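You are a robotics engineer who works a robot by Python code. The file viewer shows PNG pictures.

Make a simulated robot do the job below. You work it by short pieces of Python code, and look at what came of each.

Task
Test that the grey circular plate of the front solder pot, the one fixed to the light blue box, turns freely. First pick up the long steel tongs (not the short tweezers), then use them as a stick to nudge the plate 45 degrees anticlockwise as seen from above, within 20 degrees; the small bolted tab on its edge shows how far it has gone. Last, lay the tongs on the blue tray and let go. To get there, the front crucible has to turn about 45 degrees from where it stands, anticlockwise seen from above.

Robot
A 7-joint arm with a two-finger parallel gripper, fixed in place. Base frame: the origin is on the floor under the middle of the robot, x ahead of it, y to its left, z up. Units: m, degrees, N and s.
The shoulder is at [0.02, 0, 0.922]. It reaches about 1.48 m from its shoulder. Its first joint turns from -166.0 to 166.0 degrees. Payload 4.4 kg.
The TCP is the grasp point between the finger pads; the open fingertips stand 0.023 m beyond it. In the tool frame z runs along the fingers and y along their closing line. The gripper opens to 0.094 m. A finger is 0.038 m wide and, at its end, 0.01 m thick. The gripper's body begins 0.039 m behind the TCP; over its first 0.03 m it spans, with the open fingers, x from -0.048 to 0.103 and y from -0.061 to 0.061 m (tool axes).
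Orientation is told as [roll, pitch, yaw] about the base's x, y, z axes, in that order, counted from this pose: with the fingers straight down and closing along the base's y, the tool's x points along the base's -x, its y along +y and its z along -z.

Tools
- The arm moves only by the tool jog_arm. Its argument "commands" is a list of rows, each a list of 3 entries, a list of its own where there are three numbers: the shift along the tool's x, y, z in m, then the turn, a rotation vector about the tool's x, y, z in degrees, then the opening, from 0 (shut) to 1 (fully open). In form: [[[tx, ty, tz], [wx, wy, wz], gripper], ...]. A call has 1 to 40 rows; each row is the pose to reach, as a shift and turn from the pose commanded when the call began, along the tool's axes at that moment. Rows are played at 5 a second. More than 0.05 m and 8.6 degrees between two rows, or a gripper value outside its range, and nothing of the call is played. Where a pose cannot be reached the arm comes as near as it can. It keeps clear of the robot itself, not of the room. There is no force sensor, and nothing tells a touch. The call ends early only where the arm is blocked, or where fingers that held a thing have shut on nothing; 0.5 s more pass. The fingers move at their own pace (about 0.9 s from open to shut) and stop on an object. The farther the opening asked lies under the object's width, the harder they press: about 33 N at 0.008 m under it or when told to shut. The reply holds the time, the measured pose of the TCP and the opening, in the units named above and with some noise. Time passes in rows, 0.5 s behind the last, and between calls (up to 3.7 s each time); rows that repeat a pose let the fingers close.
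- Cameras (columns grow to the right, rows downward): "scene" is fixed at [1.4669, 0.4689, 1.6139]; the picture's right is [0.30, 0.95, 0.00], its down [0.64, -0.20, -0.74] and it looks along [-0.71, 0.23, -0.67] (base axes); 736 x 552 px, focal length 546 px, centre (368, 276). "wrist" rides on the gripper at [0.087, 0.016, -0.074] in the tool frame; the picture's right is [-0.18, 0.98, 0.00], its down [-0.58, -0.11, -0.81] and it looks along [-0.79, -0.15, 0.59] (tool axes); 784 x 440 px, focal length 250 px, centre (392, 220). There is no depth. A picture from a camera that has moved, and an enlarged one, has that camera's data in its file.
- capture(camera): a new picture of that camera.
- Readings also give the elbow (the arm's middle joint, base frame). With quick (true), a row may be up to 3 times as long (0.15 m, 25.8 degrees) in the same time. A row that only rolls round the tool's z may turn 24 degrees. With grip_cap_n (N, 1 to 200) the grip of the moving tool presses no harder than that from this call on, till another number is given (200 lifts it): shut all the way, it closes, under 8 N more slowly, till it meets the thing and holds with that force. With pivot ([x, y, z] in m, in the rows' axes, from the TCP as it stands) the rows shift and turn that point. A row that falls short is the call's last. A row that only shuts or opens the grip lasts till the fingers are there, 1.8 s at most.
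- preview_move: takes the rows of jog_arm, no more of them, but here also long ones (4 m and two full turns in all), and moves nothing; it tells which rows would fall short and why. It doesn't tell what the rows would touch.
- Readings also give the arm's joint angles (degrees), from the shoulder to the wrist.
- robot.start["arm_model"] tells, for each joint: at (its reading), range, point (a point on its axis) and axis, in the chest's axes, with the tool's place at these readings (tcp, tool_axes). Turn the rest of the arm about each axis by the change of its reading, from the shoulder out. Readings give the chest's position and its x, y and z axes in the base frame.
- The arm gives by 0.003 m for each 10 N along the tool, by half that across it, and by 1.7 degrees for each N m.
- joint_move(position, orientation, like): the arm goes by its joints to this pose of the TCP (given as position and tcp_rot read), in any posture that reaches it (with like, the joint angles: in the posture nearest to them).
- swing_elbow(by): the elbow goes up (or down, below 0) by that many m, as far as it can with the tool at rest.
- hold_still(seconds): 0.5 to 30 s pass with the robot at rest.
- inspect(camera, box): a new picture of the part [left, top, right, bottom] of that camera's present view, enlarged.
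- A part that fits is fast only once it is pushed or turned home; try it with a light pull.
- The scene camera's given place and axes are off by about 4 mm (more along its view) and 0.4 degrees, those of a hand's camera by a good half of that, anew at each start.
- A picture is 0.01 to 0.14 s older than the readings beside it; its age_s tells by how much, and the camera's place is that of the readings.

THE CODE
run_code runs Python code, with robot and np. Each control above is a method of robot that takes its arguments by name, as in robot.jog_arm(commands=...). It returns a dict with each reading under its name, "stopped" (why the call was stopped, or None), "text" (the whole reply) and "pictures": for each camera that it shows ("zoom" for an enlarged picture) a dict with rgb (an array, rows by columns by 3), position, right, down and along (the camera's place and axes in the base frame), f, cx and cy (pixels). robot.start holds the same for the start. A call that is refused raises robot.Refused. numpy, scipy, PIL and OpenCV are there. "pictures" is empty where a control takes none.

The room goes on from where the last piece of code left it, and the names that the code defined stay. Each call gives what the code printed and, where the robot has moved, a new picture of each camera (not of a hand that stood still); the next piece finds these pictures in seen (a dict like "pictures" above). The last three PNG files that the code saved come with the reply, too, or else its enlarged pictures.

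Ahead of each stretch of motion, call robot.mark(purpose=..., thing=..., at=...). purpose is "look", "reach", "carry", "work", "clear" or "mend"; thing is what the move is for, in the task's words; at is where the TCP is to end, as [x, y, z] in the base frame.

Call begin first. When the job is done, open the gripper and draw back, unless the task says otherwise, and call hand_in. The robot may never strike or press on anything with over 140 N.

Request:
begin()

```text
The code runs in /workdir/runs/start0.
t: 0.0
position: [0.3857, 0.463, 1.1901]
tcp_rot: [0.0, 0.0, 0.0]
width: 0.0942
joint angles: [-51.8, -9.8, 12.2, 113.0, 0.0, 64.6, 51.8]
elbow: [0.0214, 0.0031, 1.591]
chest position: [0.0006, -0.0, 0.9219]
chest axes: [[1.0, 0.0, 0.0], [0.0, 1.0, 0.0], [0.0, 0.0, 1.0]]
at 0 s; pictures: scene, wrist
```

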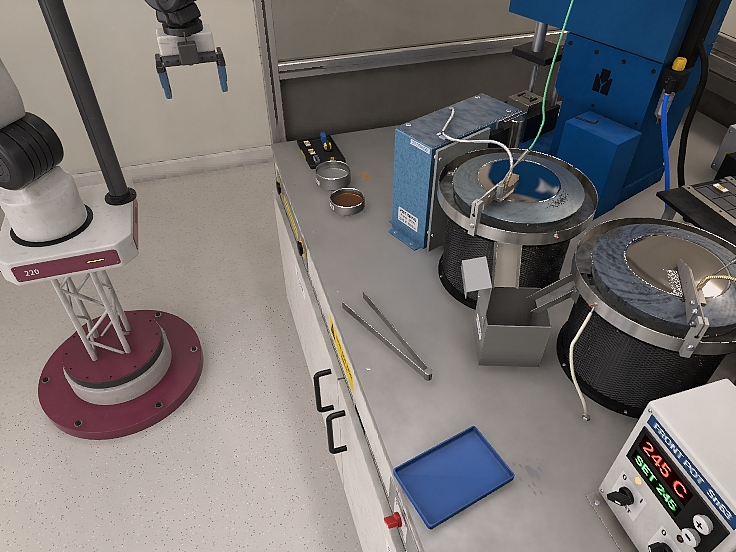

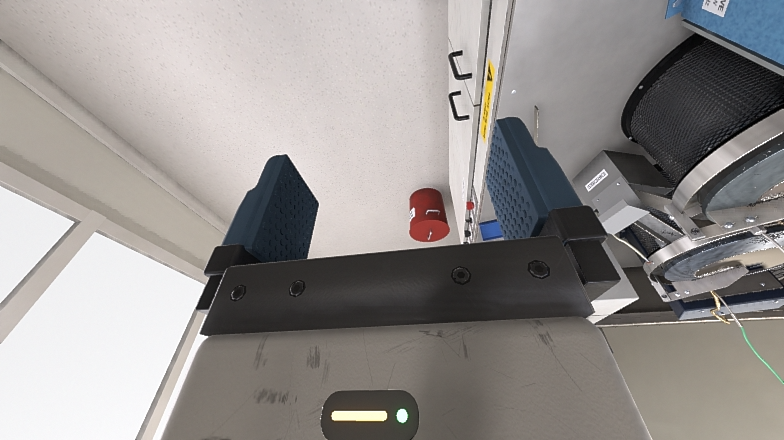

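```python
print(robot.start.keys())
print(robot.start['arm_model'])
for k,p in robot.start['pictures'].items():
    print(k,{a:b for a,b in p.items() if a!='rgb'})
z=robot.inspect(camera='scene',box=[380,80,620,320])
z=robot.inspect(camera='scene',box=[430,135,610,260])
z=robot.inspect(camera='scene',box=[320,270,460,400])
```

```text
dict_keys(['stopped', 'text', 't', 'position', 'tcp_rot', 'width', 'joint angles', 'elbow', 'chest position', 'chest axes', 'pictures', 'arm_model'])
{'at': [-51.78, -9.83, 12.23, 113.03, 0.0, 64.56, 51.78], 'range': [[-164.0, 164.0], [-84.0, 118.0], [-26.0, 95.0], [2.0, 147.0], [-164.0, 164.0], [-115.0, 115.0], [-172.0, 172.0]], 'point': [[0.02, 0.0, -0.2219], [0.02, 0.0, 0.0], [-0.0157, -0.0453, 0.333], [0.0233, 0.0042, 0.6687], [0.1479, 0.1624, 0.6271], [0.3849, 0.4635, 0.4449], [0.385, 0.4635, 0.3749]], 'axis': [[0.0, 0.0, -1.0], [-0.7857, 0.6186, 0.0], [-0.7857, 0.6186, 0.0], [-0.7857, 0.6186, 0.0], [0.5587, 0.7095, -0.4295], [-0.7857, 0.6186, 0.0], [0.0, 0.0, -1.0]], 'slides': [False, False, False, False, False, False, False], 'tcp': [0.385, 0.4635, 0.2679], 'tool_axes': [[-1.0, 0.0, 0.0], [0.0, 1.0, 0.0], [0.0, 0.0, -1.0]]}
scene {'position': array([1.4669, 0.4689, 1.6139]), 'right': array([0.3032, 0.9529, 0.    ]), 'down': array([ 0.638 , -0.203 , -0.7428]), 'along': array([-0.7078,  0.2252, -0.6695]), 'f': 546.3, 'cx': 368.0, 'cy': 276.0, 'age_s': 0.022}
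wrist {'position': array([0.298 , 0.4806, 1.2635]), 'right': array([1.838e-01, 9.830e-01, 9.000e-04]), 'down': array([ 0.5825, -0.1097,  0.8054]), 'along': array([ 0.7917, -0.1475, -0.5928]), 'f': 250.2, 'cx': 392.0, 'cy': 220.0, 'age_s': 0.054}
at 0 s; pictures: 002_zoom.png, 003_zoom.png, 004_zoom.png
```

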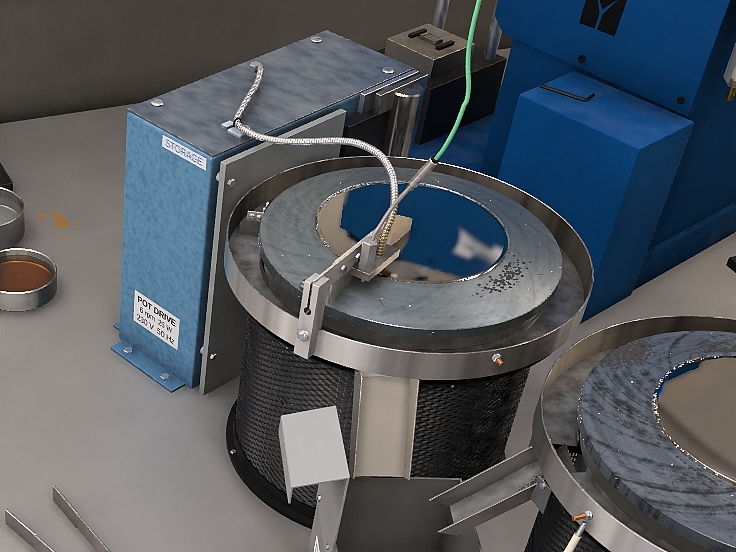

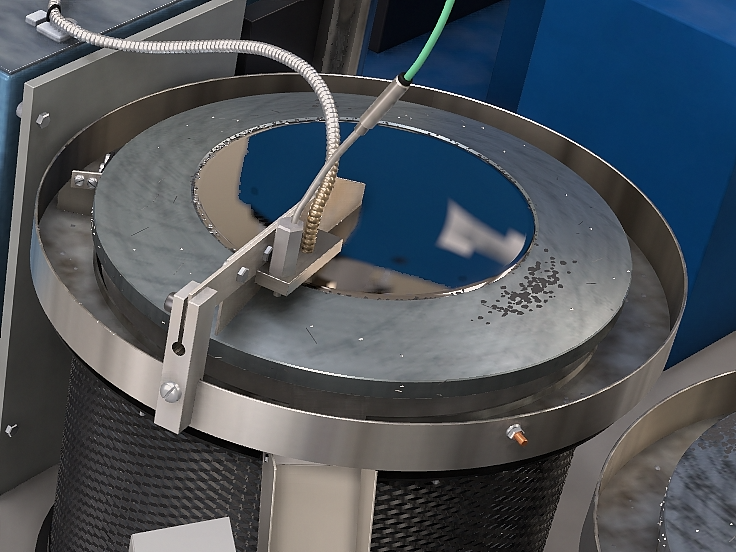

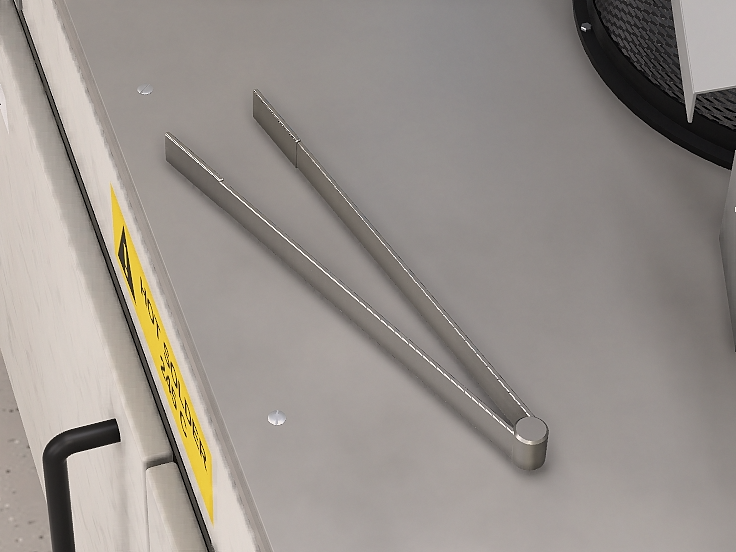

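```python
Z={}
Z['w_pot']=robot.inspect(camera='wrist',box=[600,110,784,290])['pictures']['zoom']
Z['w_tab']=robot.inspect(camera='wrist',box=[470,40,630,170])['pictures']['zoom']
Z['s_tab']=robot.inspect(camera='scene',box=[430,155,490,200])['pictures']['zoom']
for k,p in Z.items():
    print(k,p['rgb'].shape,{a:b for a,b in p.items() if a!='rgb'})
```

```text
w_pot (440, 784, 3) {'position': array([0.298 , 0.4806, 1.2635]), 'right': array([1.838e-01, 9.830e-01, 9.000e-04]), 'down': array([ 0.5825, -0.1097,  0.8054]), 'along': array([ 0.7917, -0.1475, -0.5928]), 'f': 611.6, 'cx': -174.2, 'cy': 268.9, 'age_s': 0.054}
w_tab (440, 784, 3) {'position': array([0.298 , 0.4806, 1.2635]), 'right': array([1.838e-01, 9.830e-01, 9.000e-04]), 'down': array([ 0.5825, -0.1097,  0.8054]), 'along': array([ 0.7917, -0.1475, -0.5928]), 'f': 846.9, 'cx': -142.8, 'cy': 609.2, 'age_s': 0.054}
s_tab (552, 736, 3) {'position': array([1.4669, 0.4689, 1.6139]), 'right': array([0.3032, 0.9529, 0.    ]), 'down': array([ 0.638 , -0.203 , -0.7428]), 'along': array([-0.7078,  0.2252, -0.6695]), 'f': 6701.5, 'cx': -760.5, 'cy': 1484.3, 'age_s': 0.022}
at 0 s; pictures: 005_zoom.png, 006_zoom.png, 007_zoom.png
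```

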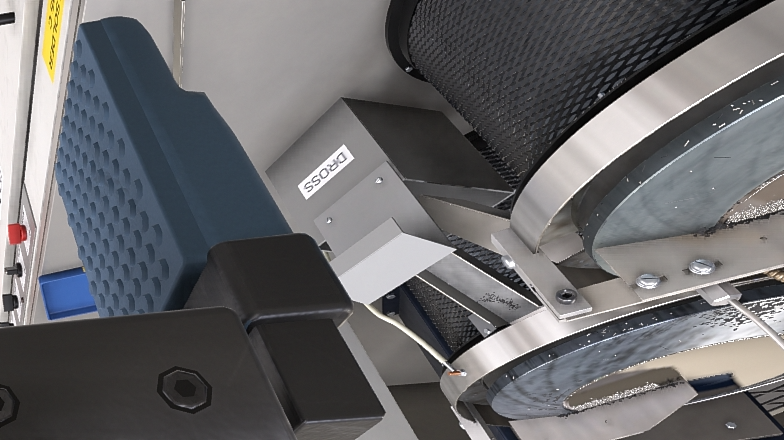

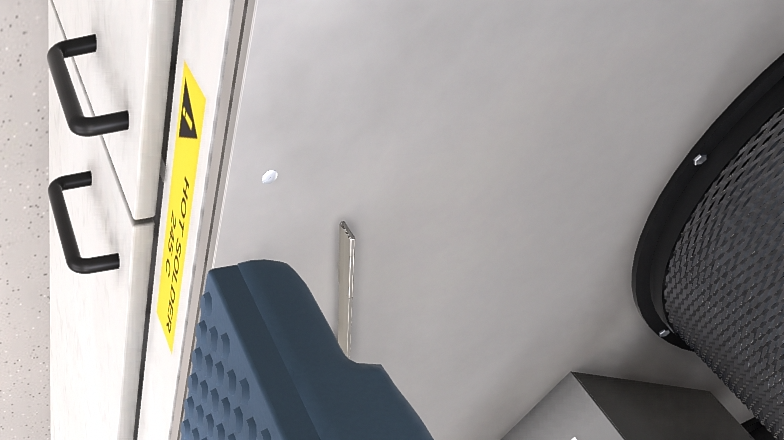

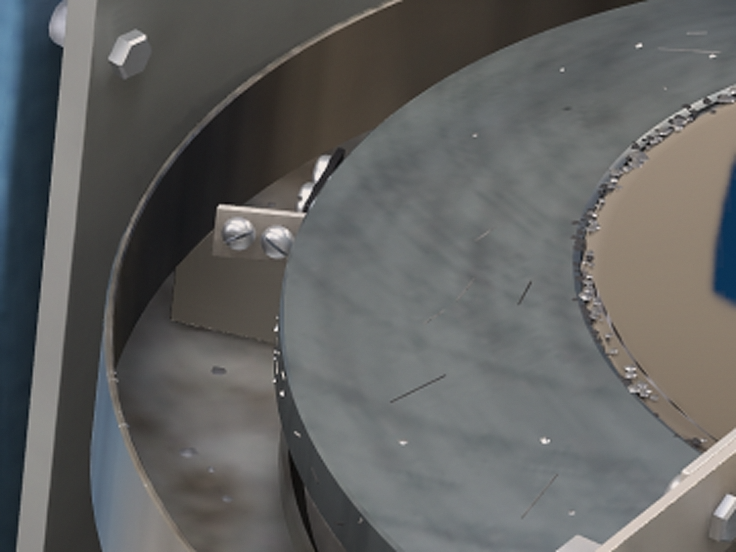

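```python
from PIL import Image, ImageDraw
import cv2
from scipy.spatial.transform import Rotation as Rot
from scipy.optimize import least_squares
def ray(p,u,v):
    d=p['along']+p['right']*(u-p['cx'])/p['f']+p['down']*(v-p['cy'])/p['f']
    return np.array(p['position']),d/np.linalg.norm(d)
def onz(p,u,v,z):
    o,d=ray(p,u,v); return o+d*(z-o[2])/d[2]
def proj(p,X):
    X=np.array(X)-p['position']; w=X@p['along']
    return np.stack([p['cx']+p['f']*(X@p['right'])/w,p['cy']+p['f']*(X@p['down'])/w],-1)
def tri(*obs):
    A=np.zeros((3,3));b=np.zeros(3);R=[]
    for p,u,v in obs:
        o,d=ray(p,u,v);M=np.eye(3)-np.outer(d,d);A+=M;b+=M@o;R.append((o,M))
    X=np.linalg.solve(A,b)
    return X,[float(np.linalg.norm(M@(X-o))) for o,M in R]
np.set_printoptions(precision=4,suppress=True)
Z['s_pot']=robot.inspect(camera='scene',box=[380,80,620,320])['pictures']['zoom']
Z['s_top']=robot.inspect(camera='scene',box=[430,135,610,260])['pictures']['zoom']
Z['s_tong']=robot.inspect(camera='scene',box=[320,270,460,400])['pictures']['zoom']
print('drop',tri((Z['s_tong'],145,90),(Z['w_tab'],269,177)))
print('tong tip top',tri((Z['s_tong'],255,90),(Z['w_tab'],352,237)))
print('tong tip bot',tri((Z['s_tong'],254,117),(Z['w_tab'],343,221)))
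print('bolt',tri((Z['s_tong'],586,27),(Z['w_tab'],664,332)),tri((Z['s_tong'],586,27),(Z['w_tab'],700,159)))
print('screw on post',tri((Z['s_top'],170,392),(Z['w_pot'],507,262)))
Z['s_tray']=robot.inspect(camera='scene',box=[370,410,540,540])['pictures']['zoom']
Z['s_far']=robot.inspect(camera='scene',box=[280,120,420,230])['pictures']['zoom']
Z['s_right']=robot.inspect(camera='scene',box=[500,200,736,552])['pictures']['zoom']
```

```text
drop (array([0.5914, 0.6748, 0.7592]), [2.2093530466702272e-05, 2.2093530466582715e-05])
tong tip top (array([0.6281, 0.7248, 0.7779]), [0.00033633474984245, 0.0003363347498423591])
tong tip bot (array([0.6284, 0.7248, 0.7592]), [0.0005456987499603995, 0.0005456987499602732])
bolt (array([0.6858, 0.8867, 0.8336]), [0.00613386627645564, 0.006133866276455295]) (array([0.6229, 0.9154, 0.7653]), [0.0004876574637497118, 0.00048765746375001675])
screw on post (array([0.7393, 0.9042, 0.996 ]), [0.000746411898895695, 0.0007464118988956956])
at 0 s; pictures: 011_zoom.png, 012_zoom.png, 013_zoom.png
```

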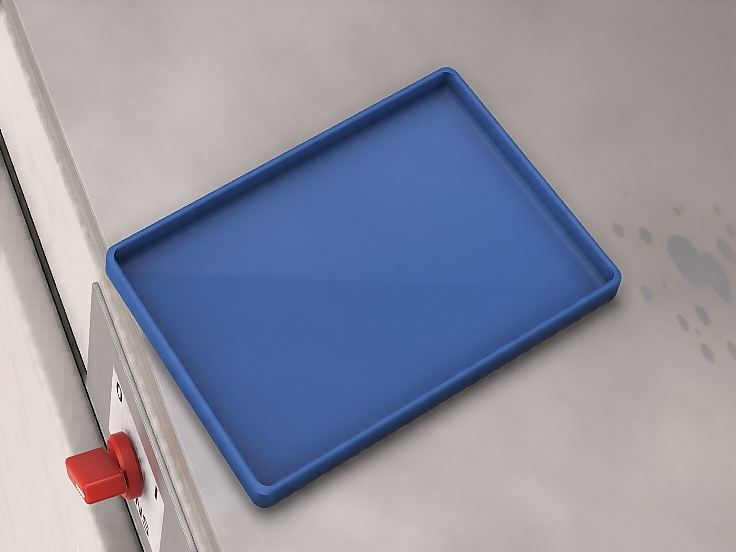

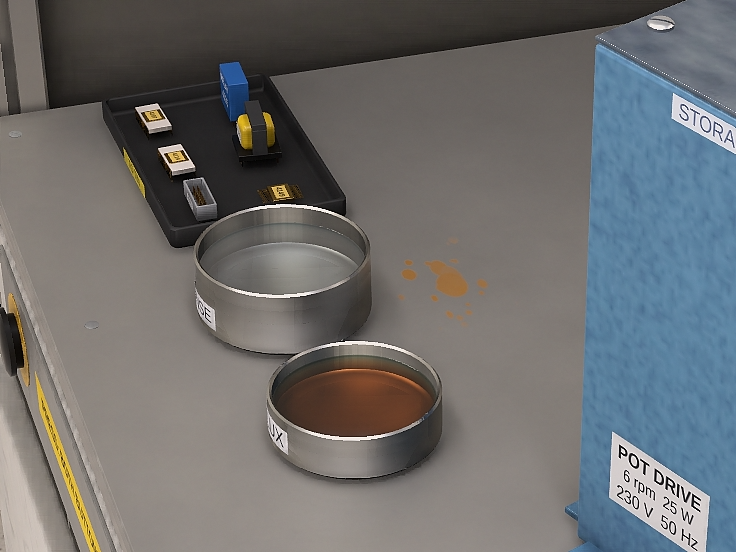

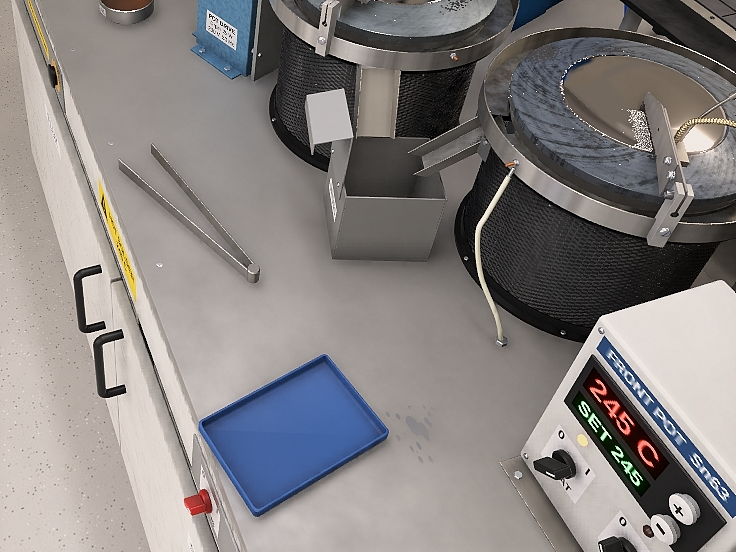

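```python
T=0.759
print('tong top: tipA',onz(Z['s_tong'],167,133,0.778),'tipB',onz(Z['s_tong'],255,90,0.778),'hinge',onz(Z['s_tong'],531,430,0.779))
print('tong bottom: tipA',onz(Z['s_tong'],166,160,T),'tipB',onz(Z['s_tong'],254,117,T),'hinge front bottom',onz(Z['s_tong'],529,470,T), 'hinge front top',onz(Z['s_tong'],531,444,.779))
print('hinge L R',onz(Z['s_tong'],514,430,0.779),onz(Z['s_tong'],548,430,0.779))
print('joint',onz(Z['s_tong'],221,180,0.778),onz(Z['s_tong'],298,141,0.778))
print('root',onz(Z['s_tong'],514,432,0.778),onz(Z['s_tong'],531,417,0.778))
for uv in [(105,250),(447,64),(624,277),(263,497)]:
    print('tray',onz(Z['s_tray'],*uv,T+0.015))
Z['a']=robot.inspect(camera='scene',box=[430,140,550,230])['pictures']['zoom']
Z['b']=robot.inspect(camera='scene',box=[485,140,605,230])['pictures']['zoom']
Z['c']=robot.inspect(camera='wrist',box=[660,130,784,260])['pictures']['zoom']
```

```text
tong top: tipA [0.6448 0.6727 0.778 ] tipB [0.628  0.7251 0.778 ] hinge [0.8786 0.7773 0.779 ]
tong bottom: tipA [0.6451 0.6714 0.759 ] tipB [0.6285 0.7243 0.759 ] hinge front bottom [0.8853 0.7751 0.759 ] hinge front top [0.8859 0.7743 0.779 ]
hinge L R [0.8763 0.77   0.779 ] [0.8809 0.7846 0.779 ]
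joint [0.6852 0.6894 0.778 ] [0.6706 0.7348 0.778 ]
root [0.8766 0.7699 0.778 ] [0.871  0.7805 0.778 ]
tray [1.0444 0.6467 0.774 ]
tray [1.0094 0.8098 0.774 ]
tray [1.1155 0.8334 0.774 ]
tray [1.1511 0.6688 0.774 ]
at 0 s; pictures: 014_zoom.png, 015_zoom.png, 016_zoom.png
```

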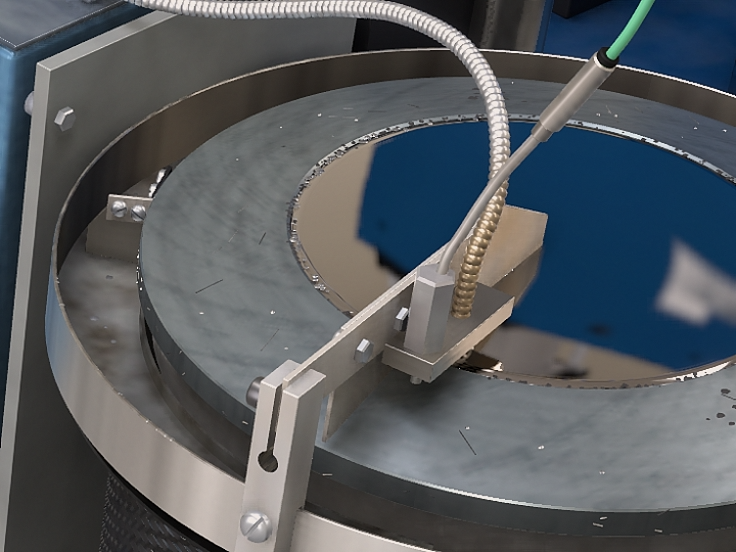

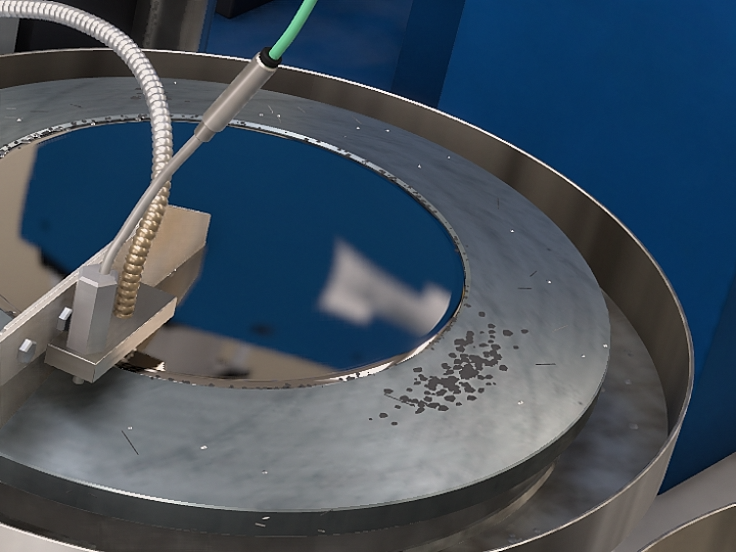

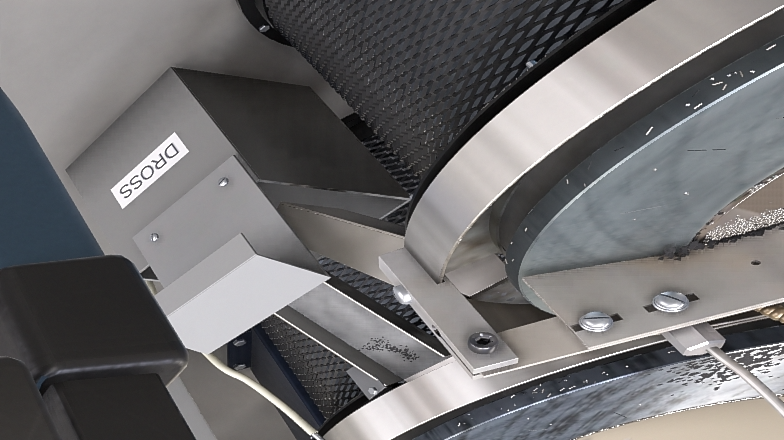

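```python
def fitc(obs,x0):
    def f(x):
        r=[]
        for p,uvs in obs:
            for u,v in uvs:
                X=onz(p,u,v,x[2]); r.append(np.hypot(X[0]-x[0],X[1]-x[1])-x[3])
        return r
    s=least_squares(f,x0); return s.x,np.std(s.fun)
plate=fitc([(Z['s_top'],[(94,215),(110,160),(160,122),(230,98),(300,93),(500,131),(580,177),(625,240),(632,270),(610,322),(550,358),(480,376),(400,382),(320,376),(240,355),(140,300),(105,255)]),(Z['c'],[(521,270),(535,235),(570,195),(640,148),(700,110),(780,66)])],[0.6,1.0,1.0,0.13])
ring=fitc([(Z['s_top'],[(35,215),(50,165),(100,122),(180,87),(260,74),(330,74),(450,91),(560,135),(650,205),(686,280),(660,350),(600,392),(520,417),(420,425),(320,415),(220,390),(130,345),(70,300),(42,255)]),(Z['c'],[(446,262),(460,235),(500,198),(560,155),(640,102),(720,58),(780,26)])],[0.6,1.0,1.0,0.16])
print(plate,ring)
def overlay(p,polys,name,scale=1):
    im=Image.fromarray(p['rgb']).convert('RGB')
    if scale!=1: im=im.resize((im.width*scale,im.height*scale),Image.LANCZOS)
    d=ImageDraw.Draw(im)
    for P,c in polys:
        P=np.atleast_2d(P)
        ok=((P-p['position'])@p['along'])>0.01
        uv=proj(p,P[ok])*scale
        if len(uv)==1: d.ellipse([uv[0,0]-3,uv[0,1]-3,uv[0,0]+3,uv[0,1]+3],outline=c)
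        elif len(uv)>1: d.line([tuple(x) for x in uv],fill=c,width=1)
    im.save(name)
def circ(x,y,z,r,n=180):
    a=np.linspace(0,2*np.pi,n);return np.stack([x+r*np.cos(a),y+r*np.sin(a),z+0*a],1)
overlay(Z['s_top'],[(circ(*plate[0]),'red'),(circ(*ring[0]),'lime')],'o1.png')
overlay(Z['c'],[(circ(*plate[0]),'red'),(circ(*ring[0]),'lime')],'o2.png')
```

```text
(array([0.6486, 1.0495, 1.0029, 0.1323]), np.float64(0.0012248014156032887)) (array([0.6532, 1.0455, 1.0033, 0.1585]), np.float64(0.0011923125494643083))
at 0 s; pictures: o1.png, o2.png
```

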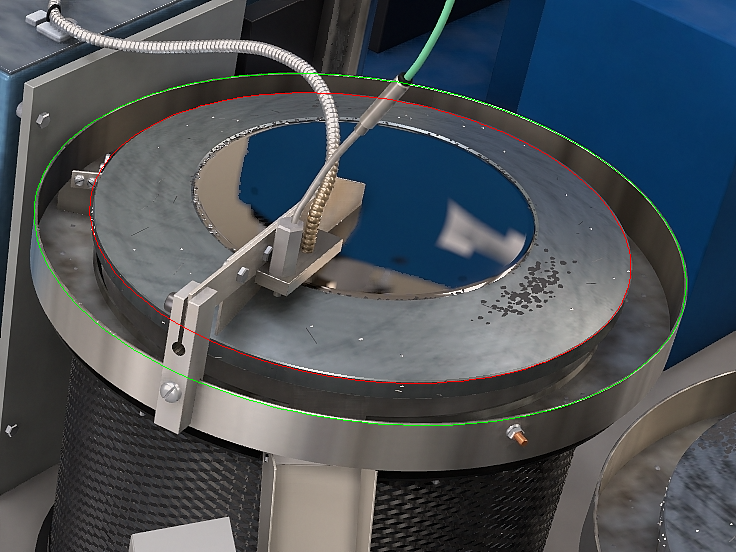

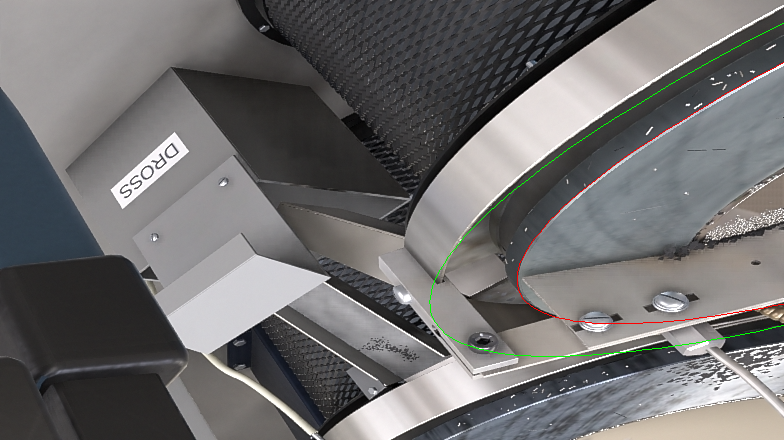

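```python
g=Z['c']['rgb'].astype(float).mean(2)
pts=[]
for u,v in [(470,225),(500,198),(560,150),(600,122),(640,95),(680,70),(720,48),(780,16)]:
    lo=max(v-20,0);col=cv2.GaussianBlur(g,(0,0),1)[lo:v+15,u]; k=np.argmin(np.diff(col)); pts.append((u,lo+k+1))
print(pts)
ring=fitc([(Z['s_top'],[(35,215),(50,165),(100,122),(180,87),(260,74),(330,74),(450,91),(560,135),(650,205),(686,280),(660,350),(600,392),(520,417),(420,425),(320,415),(220,390),(130,345),(70,300),(42,255)]),(Z['c'],pts)],[0.6,1.0,1.0,0.16])
print(ring)
inner=fitc([(Z['s_top'],[(192,190),(220,143),(280,120),(400,125),(480,158),(530,205),(536,235),(505,277),(440,296),(380,299),(230,252),(200,220)]),(Z['c'],[(692,240),(720,210),(780,173)])],[0.6,1.0,1.0,0.08])
print(inner)
C=np.array([0.6486,1.0495])
def pol(X): return (round(float(np.hypot(*(X[:2]-C))),4),round(float(np.degrees(np.arctan2(X[1]-C[1],X[0]-C[0]))%360),1),round(float(X[2]),4))
for z in [1.003,0.998,0.993,0.988,0.98]:
    print(z,'tab outer top',pol(onz(Z['s_tab'],217,205,z)),'inner',pol(onz(Z['s_tab'],303,213,z)))
for z in [0.98,0.975,0.97,0.965]:
    print(z,'blade outer bottom',pol(onz(Z['s_tab'],172,320,z)),'inner',pol(onz(Z['s_tab'],274,341,z)))
print('post',pol(np.array([0.7393,0.9042,0.996])))
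```

```text
[(470, np.int64(228)), (500, np.int64(195)), (560, np.int64(146)), (600, np.int64(118)), (640, np.int64(91)), (680, np.int64(66)), (720, np.int64(43)), (780, np.int64(9))]
(array([0.6468, 1.0503, 0.9986, 0.1596]), np.float64(0.0008854311504782392))
(array([0.6486, 1.0496, 1.0156, 0.0841]), np.float64(0.000998369103657615))
1.003 tab outer top (0.1459, 231.5, 1.003) inner (0.1314, 230.3, 1.003)
0.998 tab outer top (0.1478, 228.3, 0.998) inner (0.1334, 226.7, 0.998)
0.993 tab outer top (0.1501, 225.2, 0.993) inner (0.1358, 223.3, 0.993)
0.988 tab outer top (0.1528, 222.2, 0.988) inner (0.1387, 220.1, 0.988)
0.98 tab outer top (0.158, 217.7, 0.98) inner (0.1442, 215.1, 0.98)
0.98 blade outer bottom (0.1511, 232.3, 0.98) inner (0.1328, 232.5, 0.98)
0.975 blade outer bottom (0.1528, 229.3, 0.975) inner (0.1343, 229.1, 0.975)
0.97 blade outer bottom (0.155, 226.4, 0.97) inner (0.1364, 225.9, 0.97)
0.965 blade outer bottom (0.1575, 223.6, 0.965) inner (0.1388, 222.7, 0.965)
post (0.1713, 302.0, 0.996)
at 0 s; pictures: none, as the robot has not moved
```

```python
S=Z['s_pot']; W0=robot.start['pictures']['wrist']; S0=robot.start['pictures']['scene']
def onvert(p,u,v,xy):
    o,d=ray(p,u,v); t=((np.array(xy[:2])-o[:2])@d[:2])/(d[:2]@d[:2]); return o+t*d
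def onplane(p,u,v,P,n):
    o,d=ray(p,u,v); return o+d*((np.array(P)-o)@n)/(d@n)
b1=onz(S,192,388,T); print('box corner',b1,onvert(S,216,156,b1))
b2=onz(S,203,396,T); print('grey plate corner',b2,onvert(S,222,160,b2))
zt=onvert(S,216,156,b1)[2]
for uv in [(128,107),(327,31),(420,75),(237,125),(256,66)]: print(uv,onz(S,*uv,zt))
print('hex top',tri((Z['a'],437,270),(Z['c'],706,349)))
print('post top',tri((Z['a'],262,380),(Z['c'],476,373)))
print('post cap screw',tri((Z['a'],252,392),(Z['c'],482,342)))
A=onz(S,237,125,zt+0.005); B=np.array([0.70,0.99,1.04])
n=np.cross(B-A,[0,0,1]);n/=np.linalg.norm(n)
for uv in [(250,135),(290,141),(330,140),(365,146),(388,168),(395,200)]: print('cable',onplane(S,*uv,A,n))
Z['w_cab']=robot.inspect(camera='wrist',box=[640,220,784,400])['pictures']['zoom']
Z['s_grip']=robot.inspect(camera='scene',box=[130,0,270,110])['pictures']['zoom']
Z['s_hinge']=robot.inspect(camera='scene',box=[385,335,455,388])['pictures']['zoom']
```

```text
box corner [0.5086 0.9179 0.759 ] [0.51   0.9209 1.0366]
grey plate corner [0.5247 0.924  0.759 ] [0.5233 0.9211 1.0395]
(128, 107) [0.3935 0.8762 1.0366]
(327, 31) [0.2919 1.1432 1.0366]
(420, 75) [0.418  1.1859 1.0366]
(237, 125) [0.4603 0.9637 1.0366]
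(256, 66) [0.3477 1.034  1.0366]
hex top (array([0.7103, 0.9704, 1.0571]), [0.0011198031452517492, 0.0011198031452518485])
post top (array([0.7336, 0.9025, 1.0471]), [0.00015544740079593932, 0.00015544740079572592])
post cap screw (array([0.7239, 0.9055, 1.0358]), [0.00015033705899292798, 0.00015033705899311736])
cable [0.4923 0.9625 1.0424]
cable [0.5553 0.9708 1.067 ]
cable [0.6109 0.9782 1.0951]
cable [0.6565 0.9842 1.112 ]
cable [0.6887 0.9885 1.1084]
cable [0.7039 0.9905 1.0874]
at 0 s; pictures: 017_zoom.png, 018_zoom.png, 019_zoom.png
```

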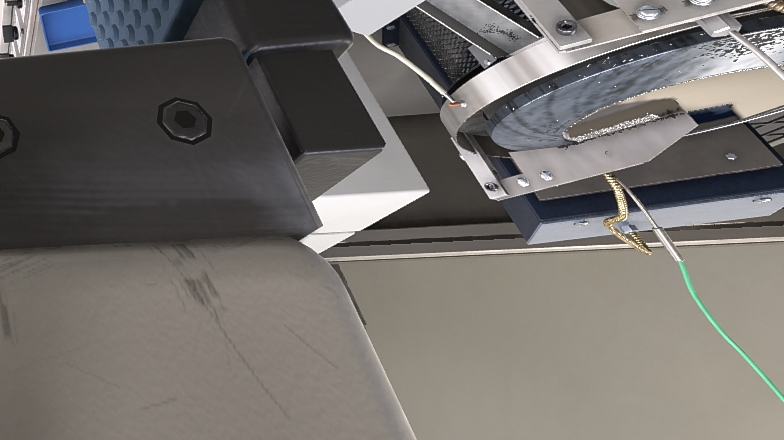

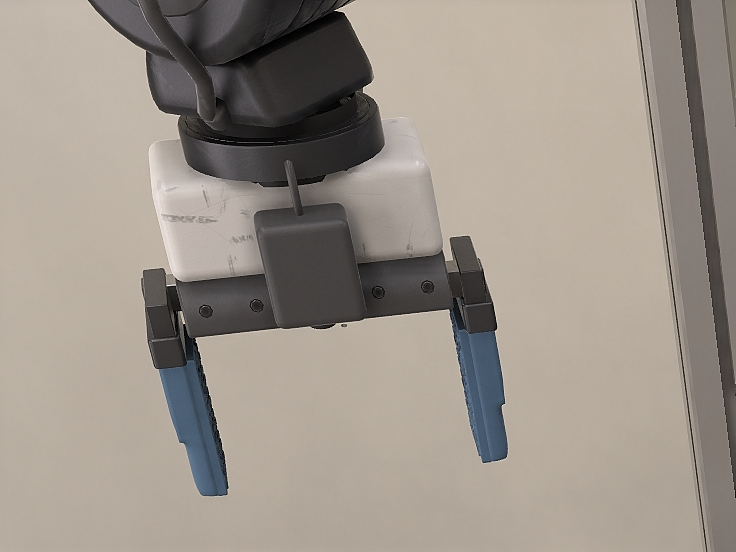

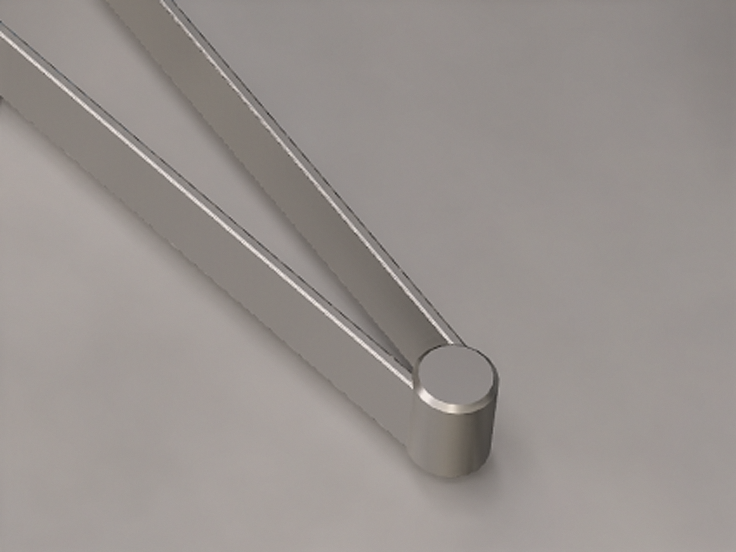

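```python
R0=np.diag([-1.,1,-1])
def Rof(rpy): return Rot.from_euler('xyz',rpy,degrees=True).as_matrix()@R0
def rpyof(R): return Rot.from_matrix(R@R0.T).as_euler('xyz',degrees=True)
p0=np.array(robot.start['position'])
for uv in [(497,122),(484,178),(490,215),(505,240),(540,222)]:
    X=onplane(W0,*uv,p0+[0,0.047,0],np.array([0,1.,0])); print(uv,R0.T@(X-p0))
for uv in [(287,156),(319,204),(314,235),(306,256),(253,250)]:
    X=onplane(W0,*uv,p0+[0,-0.047,0],np.array([0,1.,0])); print(uv,R0.T@(X-p0))
print('green start',tri((Z['a'],606,57),(Z['w_cab'],680,262)))
def fing(p,R,w,hw=0.019):
    out=[]
    for s in (-1,1):
        P=np.array([[-hw,s*w/2,-0.023],[-hw,s*w/2,0.023],[hw,s*w/2,0.023],[hw,s*w/2,-0.023]])
        out.append((p+P@R.T,'red'))
    return out
overlay(Z['s_grip'],fing(p0,R0,0.0942),'o1.png')
overlay(W0,fing(p0,R0,0.0942),'o2.png',2)
```

```text
(497, 122) [0.0265 0.047  0.0133]
(484, 178) [-0.0086  0.047   0.0187]
(490, 215) [-0.0168  0.047   0.0012]
(505, 240) [-0.0064  0.047  -0.0194]
(540, 222) [ 0.0263  0.047  -0.0336]
(287, 156) [ 0.019  -0.047   0.0237]
(319, 204) [-0.0183 -0.047   0.024 ]
(314, 235) [-0.0202 -0.047   0.003 ]
(306, 256) [-0.017  -0.047  -0.0119]
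(253, 250) [ 0.0183 -0.047  -0.028 ]
green start (array([0.8033, 0.9451, 1.1746]), [0.008656700033504704, 0.008656700033504402])
at 0 s; pictures: o1.png, o2.png
```

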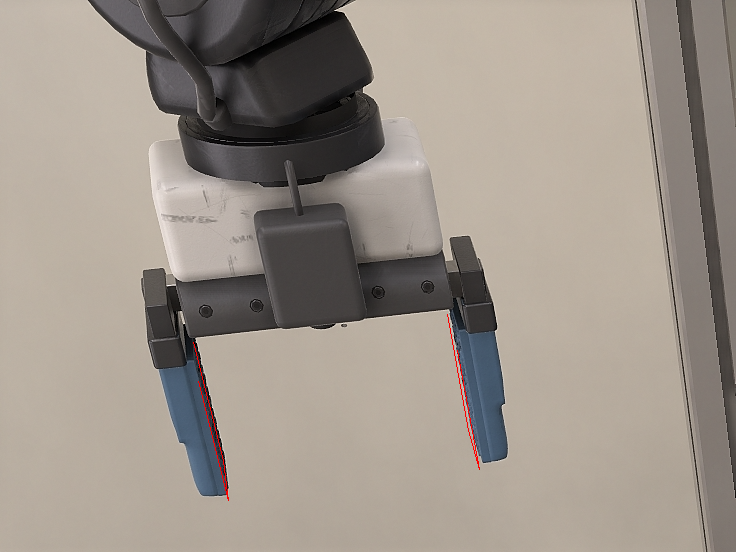

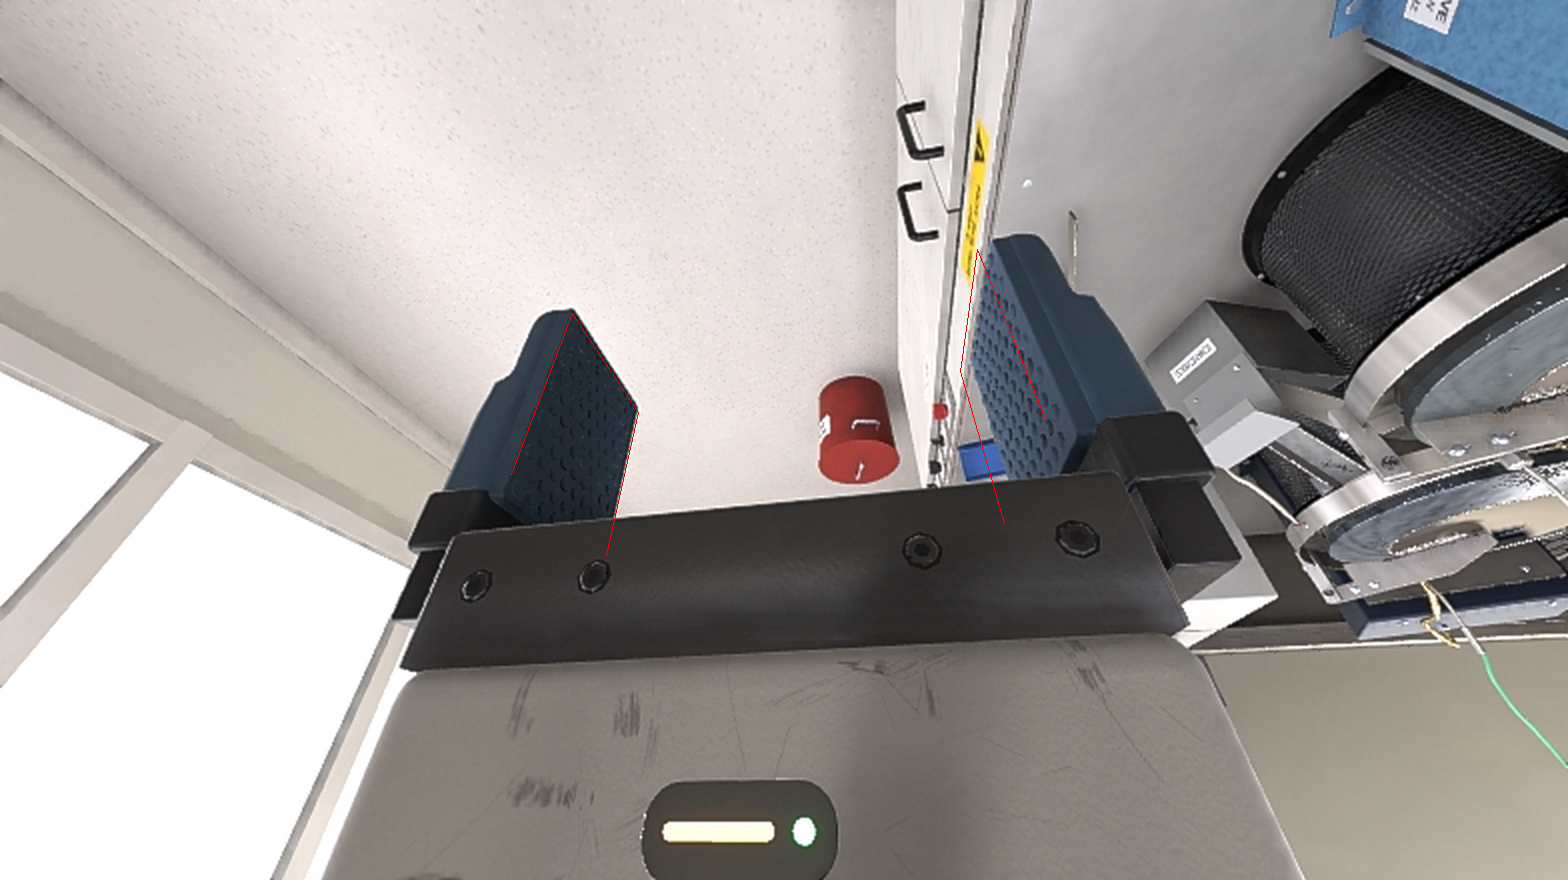

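```python
from scipy.spatial.transform import Slerp
print('shield',tri((S,336,406),(Z['c'],329,277)),tri((S,280,416),(Z['c'],243,234)))
print('dross box',onz(S0,479,364,T),onz(S0,540,366,T))
def az(a,e=0):
    a=np.radians(a);e=np.radians(e);return np.array([np.cos(a)*np.cos(e),np.sin(a)*np.cos(e),np.sin(e)])
def Rtool(phi,tilt,roll=0):
    # tool -x towards azimuth phi, tool z leaning towards phi by tilt
    return Rot.from_euler('z',phi,degrees=True).as_matrix()@Rot.from_euler('x',roll,degrees=True).as_matrix()@Rot.from_euler('y',-tilt,degrees=True).as_matrix()@R0
cmd={'p':np.array([0.3853,0.4633,1.190]),'R':R0.copy(),'g':1.0}
def rows(poses,base=None):
    b=base or cmd; out=[]
    for p,R,g in poses:
        out.append([(b['R'].T@(p-b['p'])).tolist(),Rot.from_matrix(b['R'].T@R).as_rotvec(degrees=True).tolist(),float(g)])
    return out
def steps(poses):
    pp,RR=cmd['p'],cmd['R'];m=a=0
    for p,R,g in poses:
        m=max(m,np.linalg.norm(p-pp));a=max(a,np.degrees(Rot.from_matrix(RR.T@R).magnitude()));pp,RR=p,R
    return len(poses),m,a
def go(poses,**kw):
    r=robot.jog_arm(commands=rows(poses),**kw)
    cmd['p'],cmd['R'],cmd['g']=poses[-1][0].copy(),poses[-1][1].copy(),poses[-1][2]
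    print(r['text']); print('cmd',cmd['p'],rpyof(cmd['R']),'err',np.array(r['position'])-cmd['p'],Rot.from_matrix(Rof(r['tcp_rot'])@cmd['R'].T).as_rotvec(degrees=True))
    return r
def ease(n,ramp=0.25):
    t=(np.arange(n)+0.5)/n; v=np.minimum(1,np.minimum(t,1-t)/ramp); v=np.sin(v*np.pi/2); s=np.cumsum(v); return s/s[-1]
def bez(P,s):
    P=[np.array(x,float) for x in P]
    while len(P)>1: P=[a*(1-s)+b*s for a,b in zip(P,P[1:])]
    return P[0]
hinge=np.array([0.8786,0.7773,0]);tipc=np.array([0.6364,0.6989,0])
phi=np.degrees(np.arctan2(*(tipc-hinge)[1::-1]))%360; L=np.linalg.norm(tipc-hinge);print(phi,L)
AL=20
Rg=Rtool(phi,AL);print(Rg)
pg=hinge+az(phi)*0.072; pg[2]=T+0.0281+0.0035
ppre=pg-Rg[:,2]*0.085
path1=[(bez([cmd['p'],[0.56,0.56,1.19],ppre-Rg[:,2]*0.14+[-0.03,-0.03,0],ppre],s),Rtool(phi*s,AL*s*s),1-0.3*s) for s in ease(31,0.2)]
print(steps(path1),pg,ppre)
print(robot.preview_move(commands=rows(path1+[(pg,Rg,0.7)]))['text'])
```

```text
shield (array([0.7832, 0.9192, 0.9521]), [0.0008040054580558718, 0.0008040054580559106]) (array([0.7624, 0.8783, 0.931 ]), [0.004920429775122335, 0.004920429775122569])
dross box [0.8782 0.8872 0.759 ] [0.9193 0.9998 0.759 ]
197.93673721030837 0.25457297578494076
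[[ 0.894   0.308  -0.3254]
 [ 0.2894 -0.9514 -0.1053]
 [-0.342   0.     -0.9397]]
(31, np.float64(0.029777007103434495), np.float64(7.57177421027603)) [0.8101 0.7551 0.7906] [0.8378 0.7641 0.8705]
would fall short: row 27, 28, 29, 30, 31, 32 (row 27: joint 7 at its end (1 is at the shoulder); short by 0.002 m and 44.0 degrees; another posture of the arm reaches the last pose)
at 0 s; pictures: scene, wrist
```

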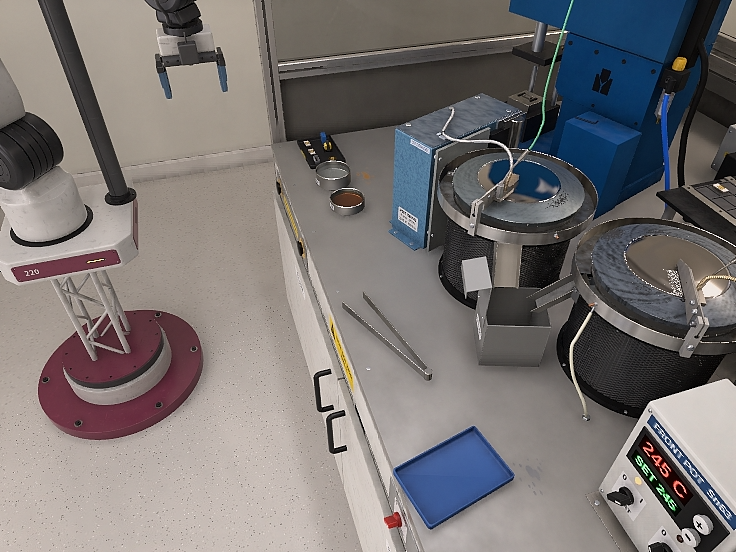

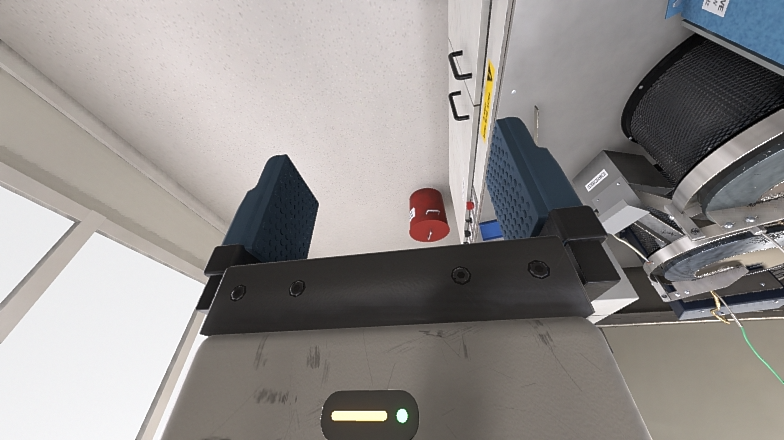

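```python
AM=robot.start['arm_model']; CH=np.array([0,0,0.9219])
q0=np.array(AM['at']); RNG=np.array(AM['range'])
def fk(q,all=False):
    R=np.eye(3);t=np.zeros(3);pts=[]
    for i in range(7):
        a=np.array(AM['axis'][i]);a=a/np.linalg.norm(a);p=np.array(AM['point'][i])
        pts.append(R@p+t+CH)
        Ri=Rot.from_rotvec(a*np.radians(q[i]-q0[i])).as_matrix();ti=p-Ri@p
        t=R@ti+t;R=R@Ri
    P=R@np.array(AM['tcp'])+t+CH; RR=R@np.array(AM['tool_axes']).T
    return (P,RR,np.array(pts)) if all else (P,RR)
def ik(p,R,q):
    q=np.array(q,float)
    for it in range(60):
        P,RR=fk(q); e=np.r_[p-P,Rot.from_matrix(R@RR.T).as_rotvec()]
        if np.linalg.norm(e)<1e-5:break
        J=np.zeros((6,7))
        for i in range(7):
            d=q.copy();d[i]+=0.01;P2,R2=fk(d);J[:,i]=np.r_[P2-P,Rot.from_matrix(R2@RR.T).as_rotvec()]/0.01
        dq=np.linalg.pinv(J)@e; q+=dq*min(1,10/np.abs(dq).max())
    return q
q=q0
for i,(p,R,g) in enumerate(path1+[(pg,Rg,.7)]):
    q=ik(p,R,q)
    if i%3==0 or i>24: print(i+1,q.round(1))
```

```text
1 [-51.6  -9.6  12.2 112.8  -0.   64.6  50.7]
4 [-50.2  -6.3  12.2 109.6  -0.1  64.4  36.3]
7 [-48.2  -0.2  12.3 103.9  -0.2  63.3  12.7]
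10 [-46.3   6.7  12.3  97.7   0.4  61.6 -11.8]
13 [-44.6  13.9  12.3  91.    2.2  60.2 -36.7]
16 [-43.2  21.5  11.9  83.9   5.4  60.1 -62.1]
19 [-42.   29.4  11.3  76.3   9.   62.4 -87.2]
22 [ -41.2   37.4   10.2   68.5   11.5   67.5 -111.1]
25 [ -41.    45.1    8.8   61.1   11.8   74.7 -133. ]
26 [ -41.1   47.5    8.4   58.9   11.3   77.2 -139.8]
27 [ -41.2   49.4    8.    57.1   10.5   79.5 -146. ]
28 [ -41.4   50.9    7.7   55.8    9.6   81.4 -151.1]
29 [ -41.6   51.9    7.6   55.     8.8   82.8 -155. ]
30 [ -41.8   52.5    7.5   54.6    8.2   83.6 -157.5]
31 [ -41.8   52.7    7.5   54.4    8.    83.8 -158.3]
32 [ -42.4   52.1   10.7   58.7    8.4   77.  -158.8]
at 0 s; pictures: none, as the robot has not moved
```

```python
def rows(poses,base=None):
    b=base or cmd; out=[];prev=np.zeros(3)
    for p,R,g in poses:
        w=Rot.from_matrix(b['R'].T@R).as_rotvec(degrees=True);n=np.linalg.norm(w)
        if n>1e-6:
            w2=w*(n-360)/n
            if np.linalg.norm(w2-prev)<np.linalg.norm(w-prev): w=w2
        prev=w
        out.append([(b['R'].T@(p-b['p'])).tolist(),w.tolist(),float(g)])
    return out
print(robot.preview_move(commands=rows(path1+[(pg,Rg,0.7)]))['text'])
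tip_t=Rg.T@(np.array([tipc[0],tipc[1],T+0.01])-pg);print(tip_t)
qg=q.copy()
for th,ph in [(220,140),(245,160),(272,182)]:
    R=Rtool(ph,AL-65); tip=np.r_[C+0.145*az(th)[:2],0.985]; p=tip-R@tip_t
    q=ik(p,R,qg);print(th,p,q.round(1),fk(q,True)[2][3:])
R=Rtool(102,AL);p=np.array([1.09,0.70,0.81]);q=ik(p,R,qg);print(q.round(1),fk(q)[0])
```

```text
every row is in reach
[-0.1642  0.      0.0827]
220 [0.5816 0.9193 1.1596] [-65.   38.7   6.4  58.9 -43.1  90.3 -69.5] [[0.2251 0.4403 1.3892]
 [0.3119 0.6266 1.388 ]
 [0.4857 0.9997 1.2847]
 [0.5237 0.9679 1.2353]]
245 [0.6414 0.8984 1.1596] [-61.8  34.    9.1  63.5 -47.2  72.7 -83.7] [[0.2349 0.4015 1.4157]
 [0.3319 0.5826 1.4057]
 [0.5237 0.9411 1.2847]
 [0.5703 0.9243 1.2353]]
272 [0.7112 0.9066 1.1596] [ -57.9   33.2   10.2   63.2  -46.1   54.4 -102.6] [[0.2609 0.3839 1.4165]
 [0.37   0.5578 1.4062]
 [0.5861 0.9022 1.2847]
 [0.6356 0.904  1.2353]]
[-30.6  68.1   1.9  37.5  20.6  67.2 -78.5] [1.09 0.7  0.81]
at 0 s; pictures: scene, wrist
```

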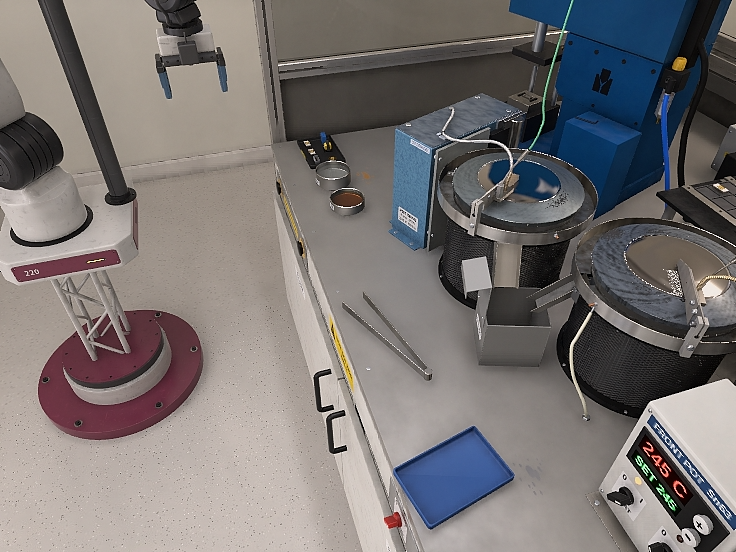

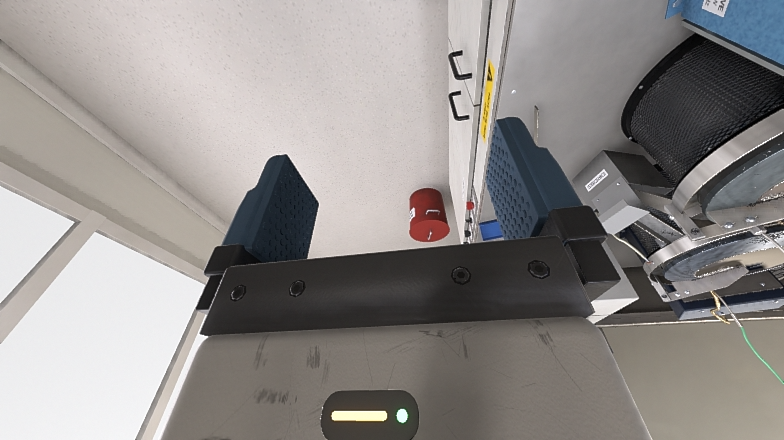

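```python
robot.mark(purpose='reach',thing='long steel tongs',at=pg.tolist())
r=go(path1)
```

```text
t: 6.8
position: [0.8381, 0.7646, 0.8705]
tcp_rot: [0.0, -20.0, -162.0]
width: 0.067
joint angles: [-41.8, 52.1, 9.0, 53.4, 8.0, 84.0, -158.2]
elbow: [0.4577, 0.3898, 1.2496]
joints allow a turn about the tool's z of: [330.0, -10.0]
chest position: [0.0006, -0.0, 0.9219]
chest axes: [[1.0, 0.0, 0.0], [0.0, 1.0, 0.0], [0.0, 0.0, 1.0]]
cmd [0.8378 0.7641 0.8705] [   0.      -20.     -162.0633] err [0.0003 0.0005 0.    ] [-0.      0.      0.0633]
at 7 s; pictures: scene, wrist
```

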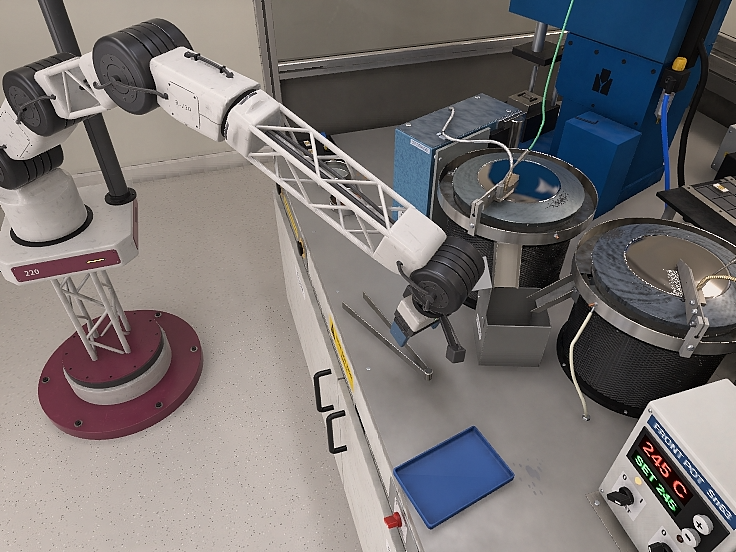

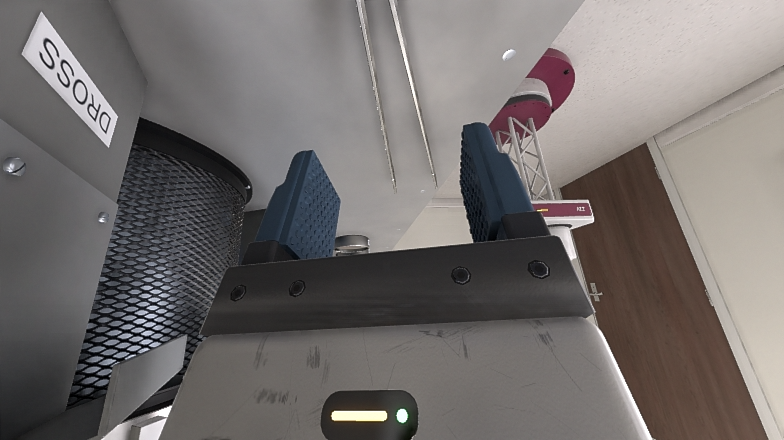

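```python
W1=seen['wrist']
Z['w1']=robot.inspect(camera='wrist',box=[300,0,560,210])['pictures']['zoom']
armA=np.array([[0.6448,0.6727,0.778],[0.8766,0.7699,0.778]]);armB=np.array([[0.628,0.7251,0.778],[0.871,0.7805,0.778]])
ln=lambda P:np.linspace(P[0],P[1],20)
d2=onz(Z['s_tong'],276,418,T)
overlay(Z['w1'],[(ln(armA),'red'),(ln(armB),'red'),(d2,'lime'),(np.array([0.5914,0.6748,0.7592]),'lime')]+fing(pg,Rg,0.067),'o1.png',2)
print(tri((Z['s_tong'],276,418),(W1,508.5,55)))
Z['s_g1']=robot.inspect(camera='scene',box=[360,280,490,390])['pictures']['zoom']
overlay(Z['s_g1'],fing(cmd['p'],Rg,0.067),'o2.png')
```

```text
(array([0.824 , 0.6747, 0.7574]), [0.002362767641043032, 0.002362767641043132])
at 7 s; pictures: o1.png, o2.png
```

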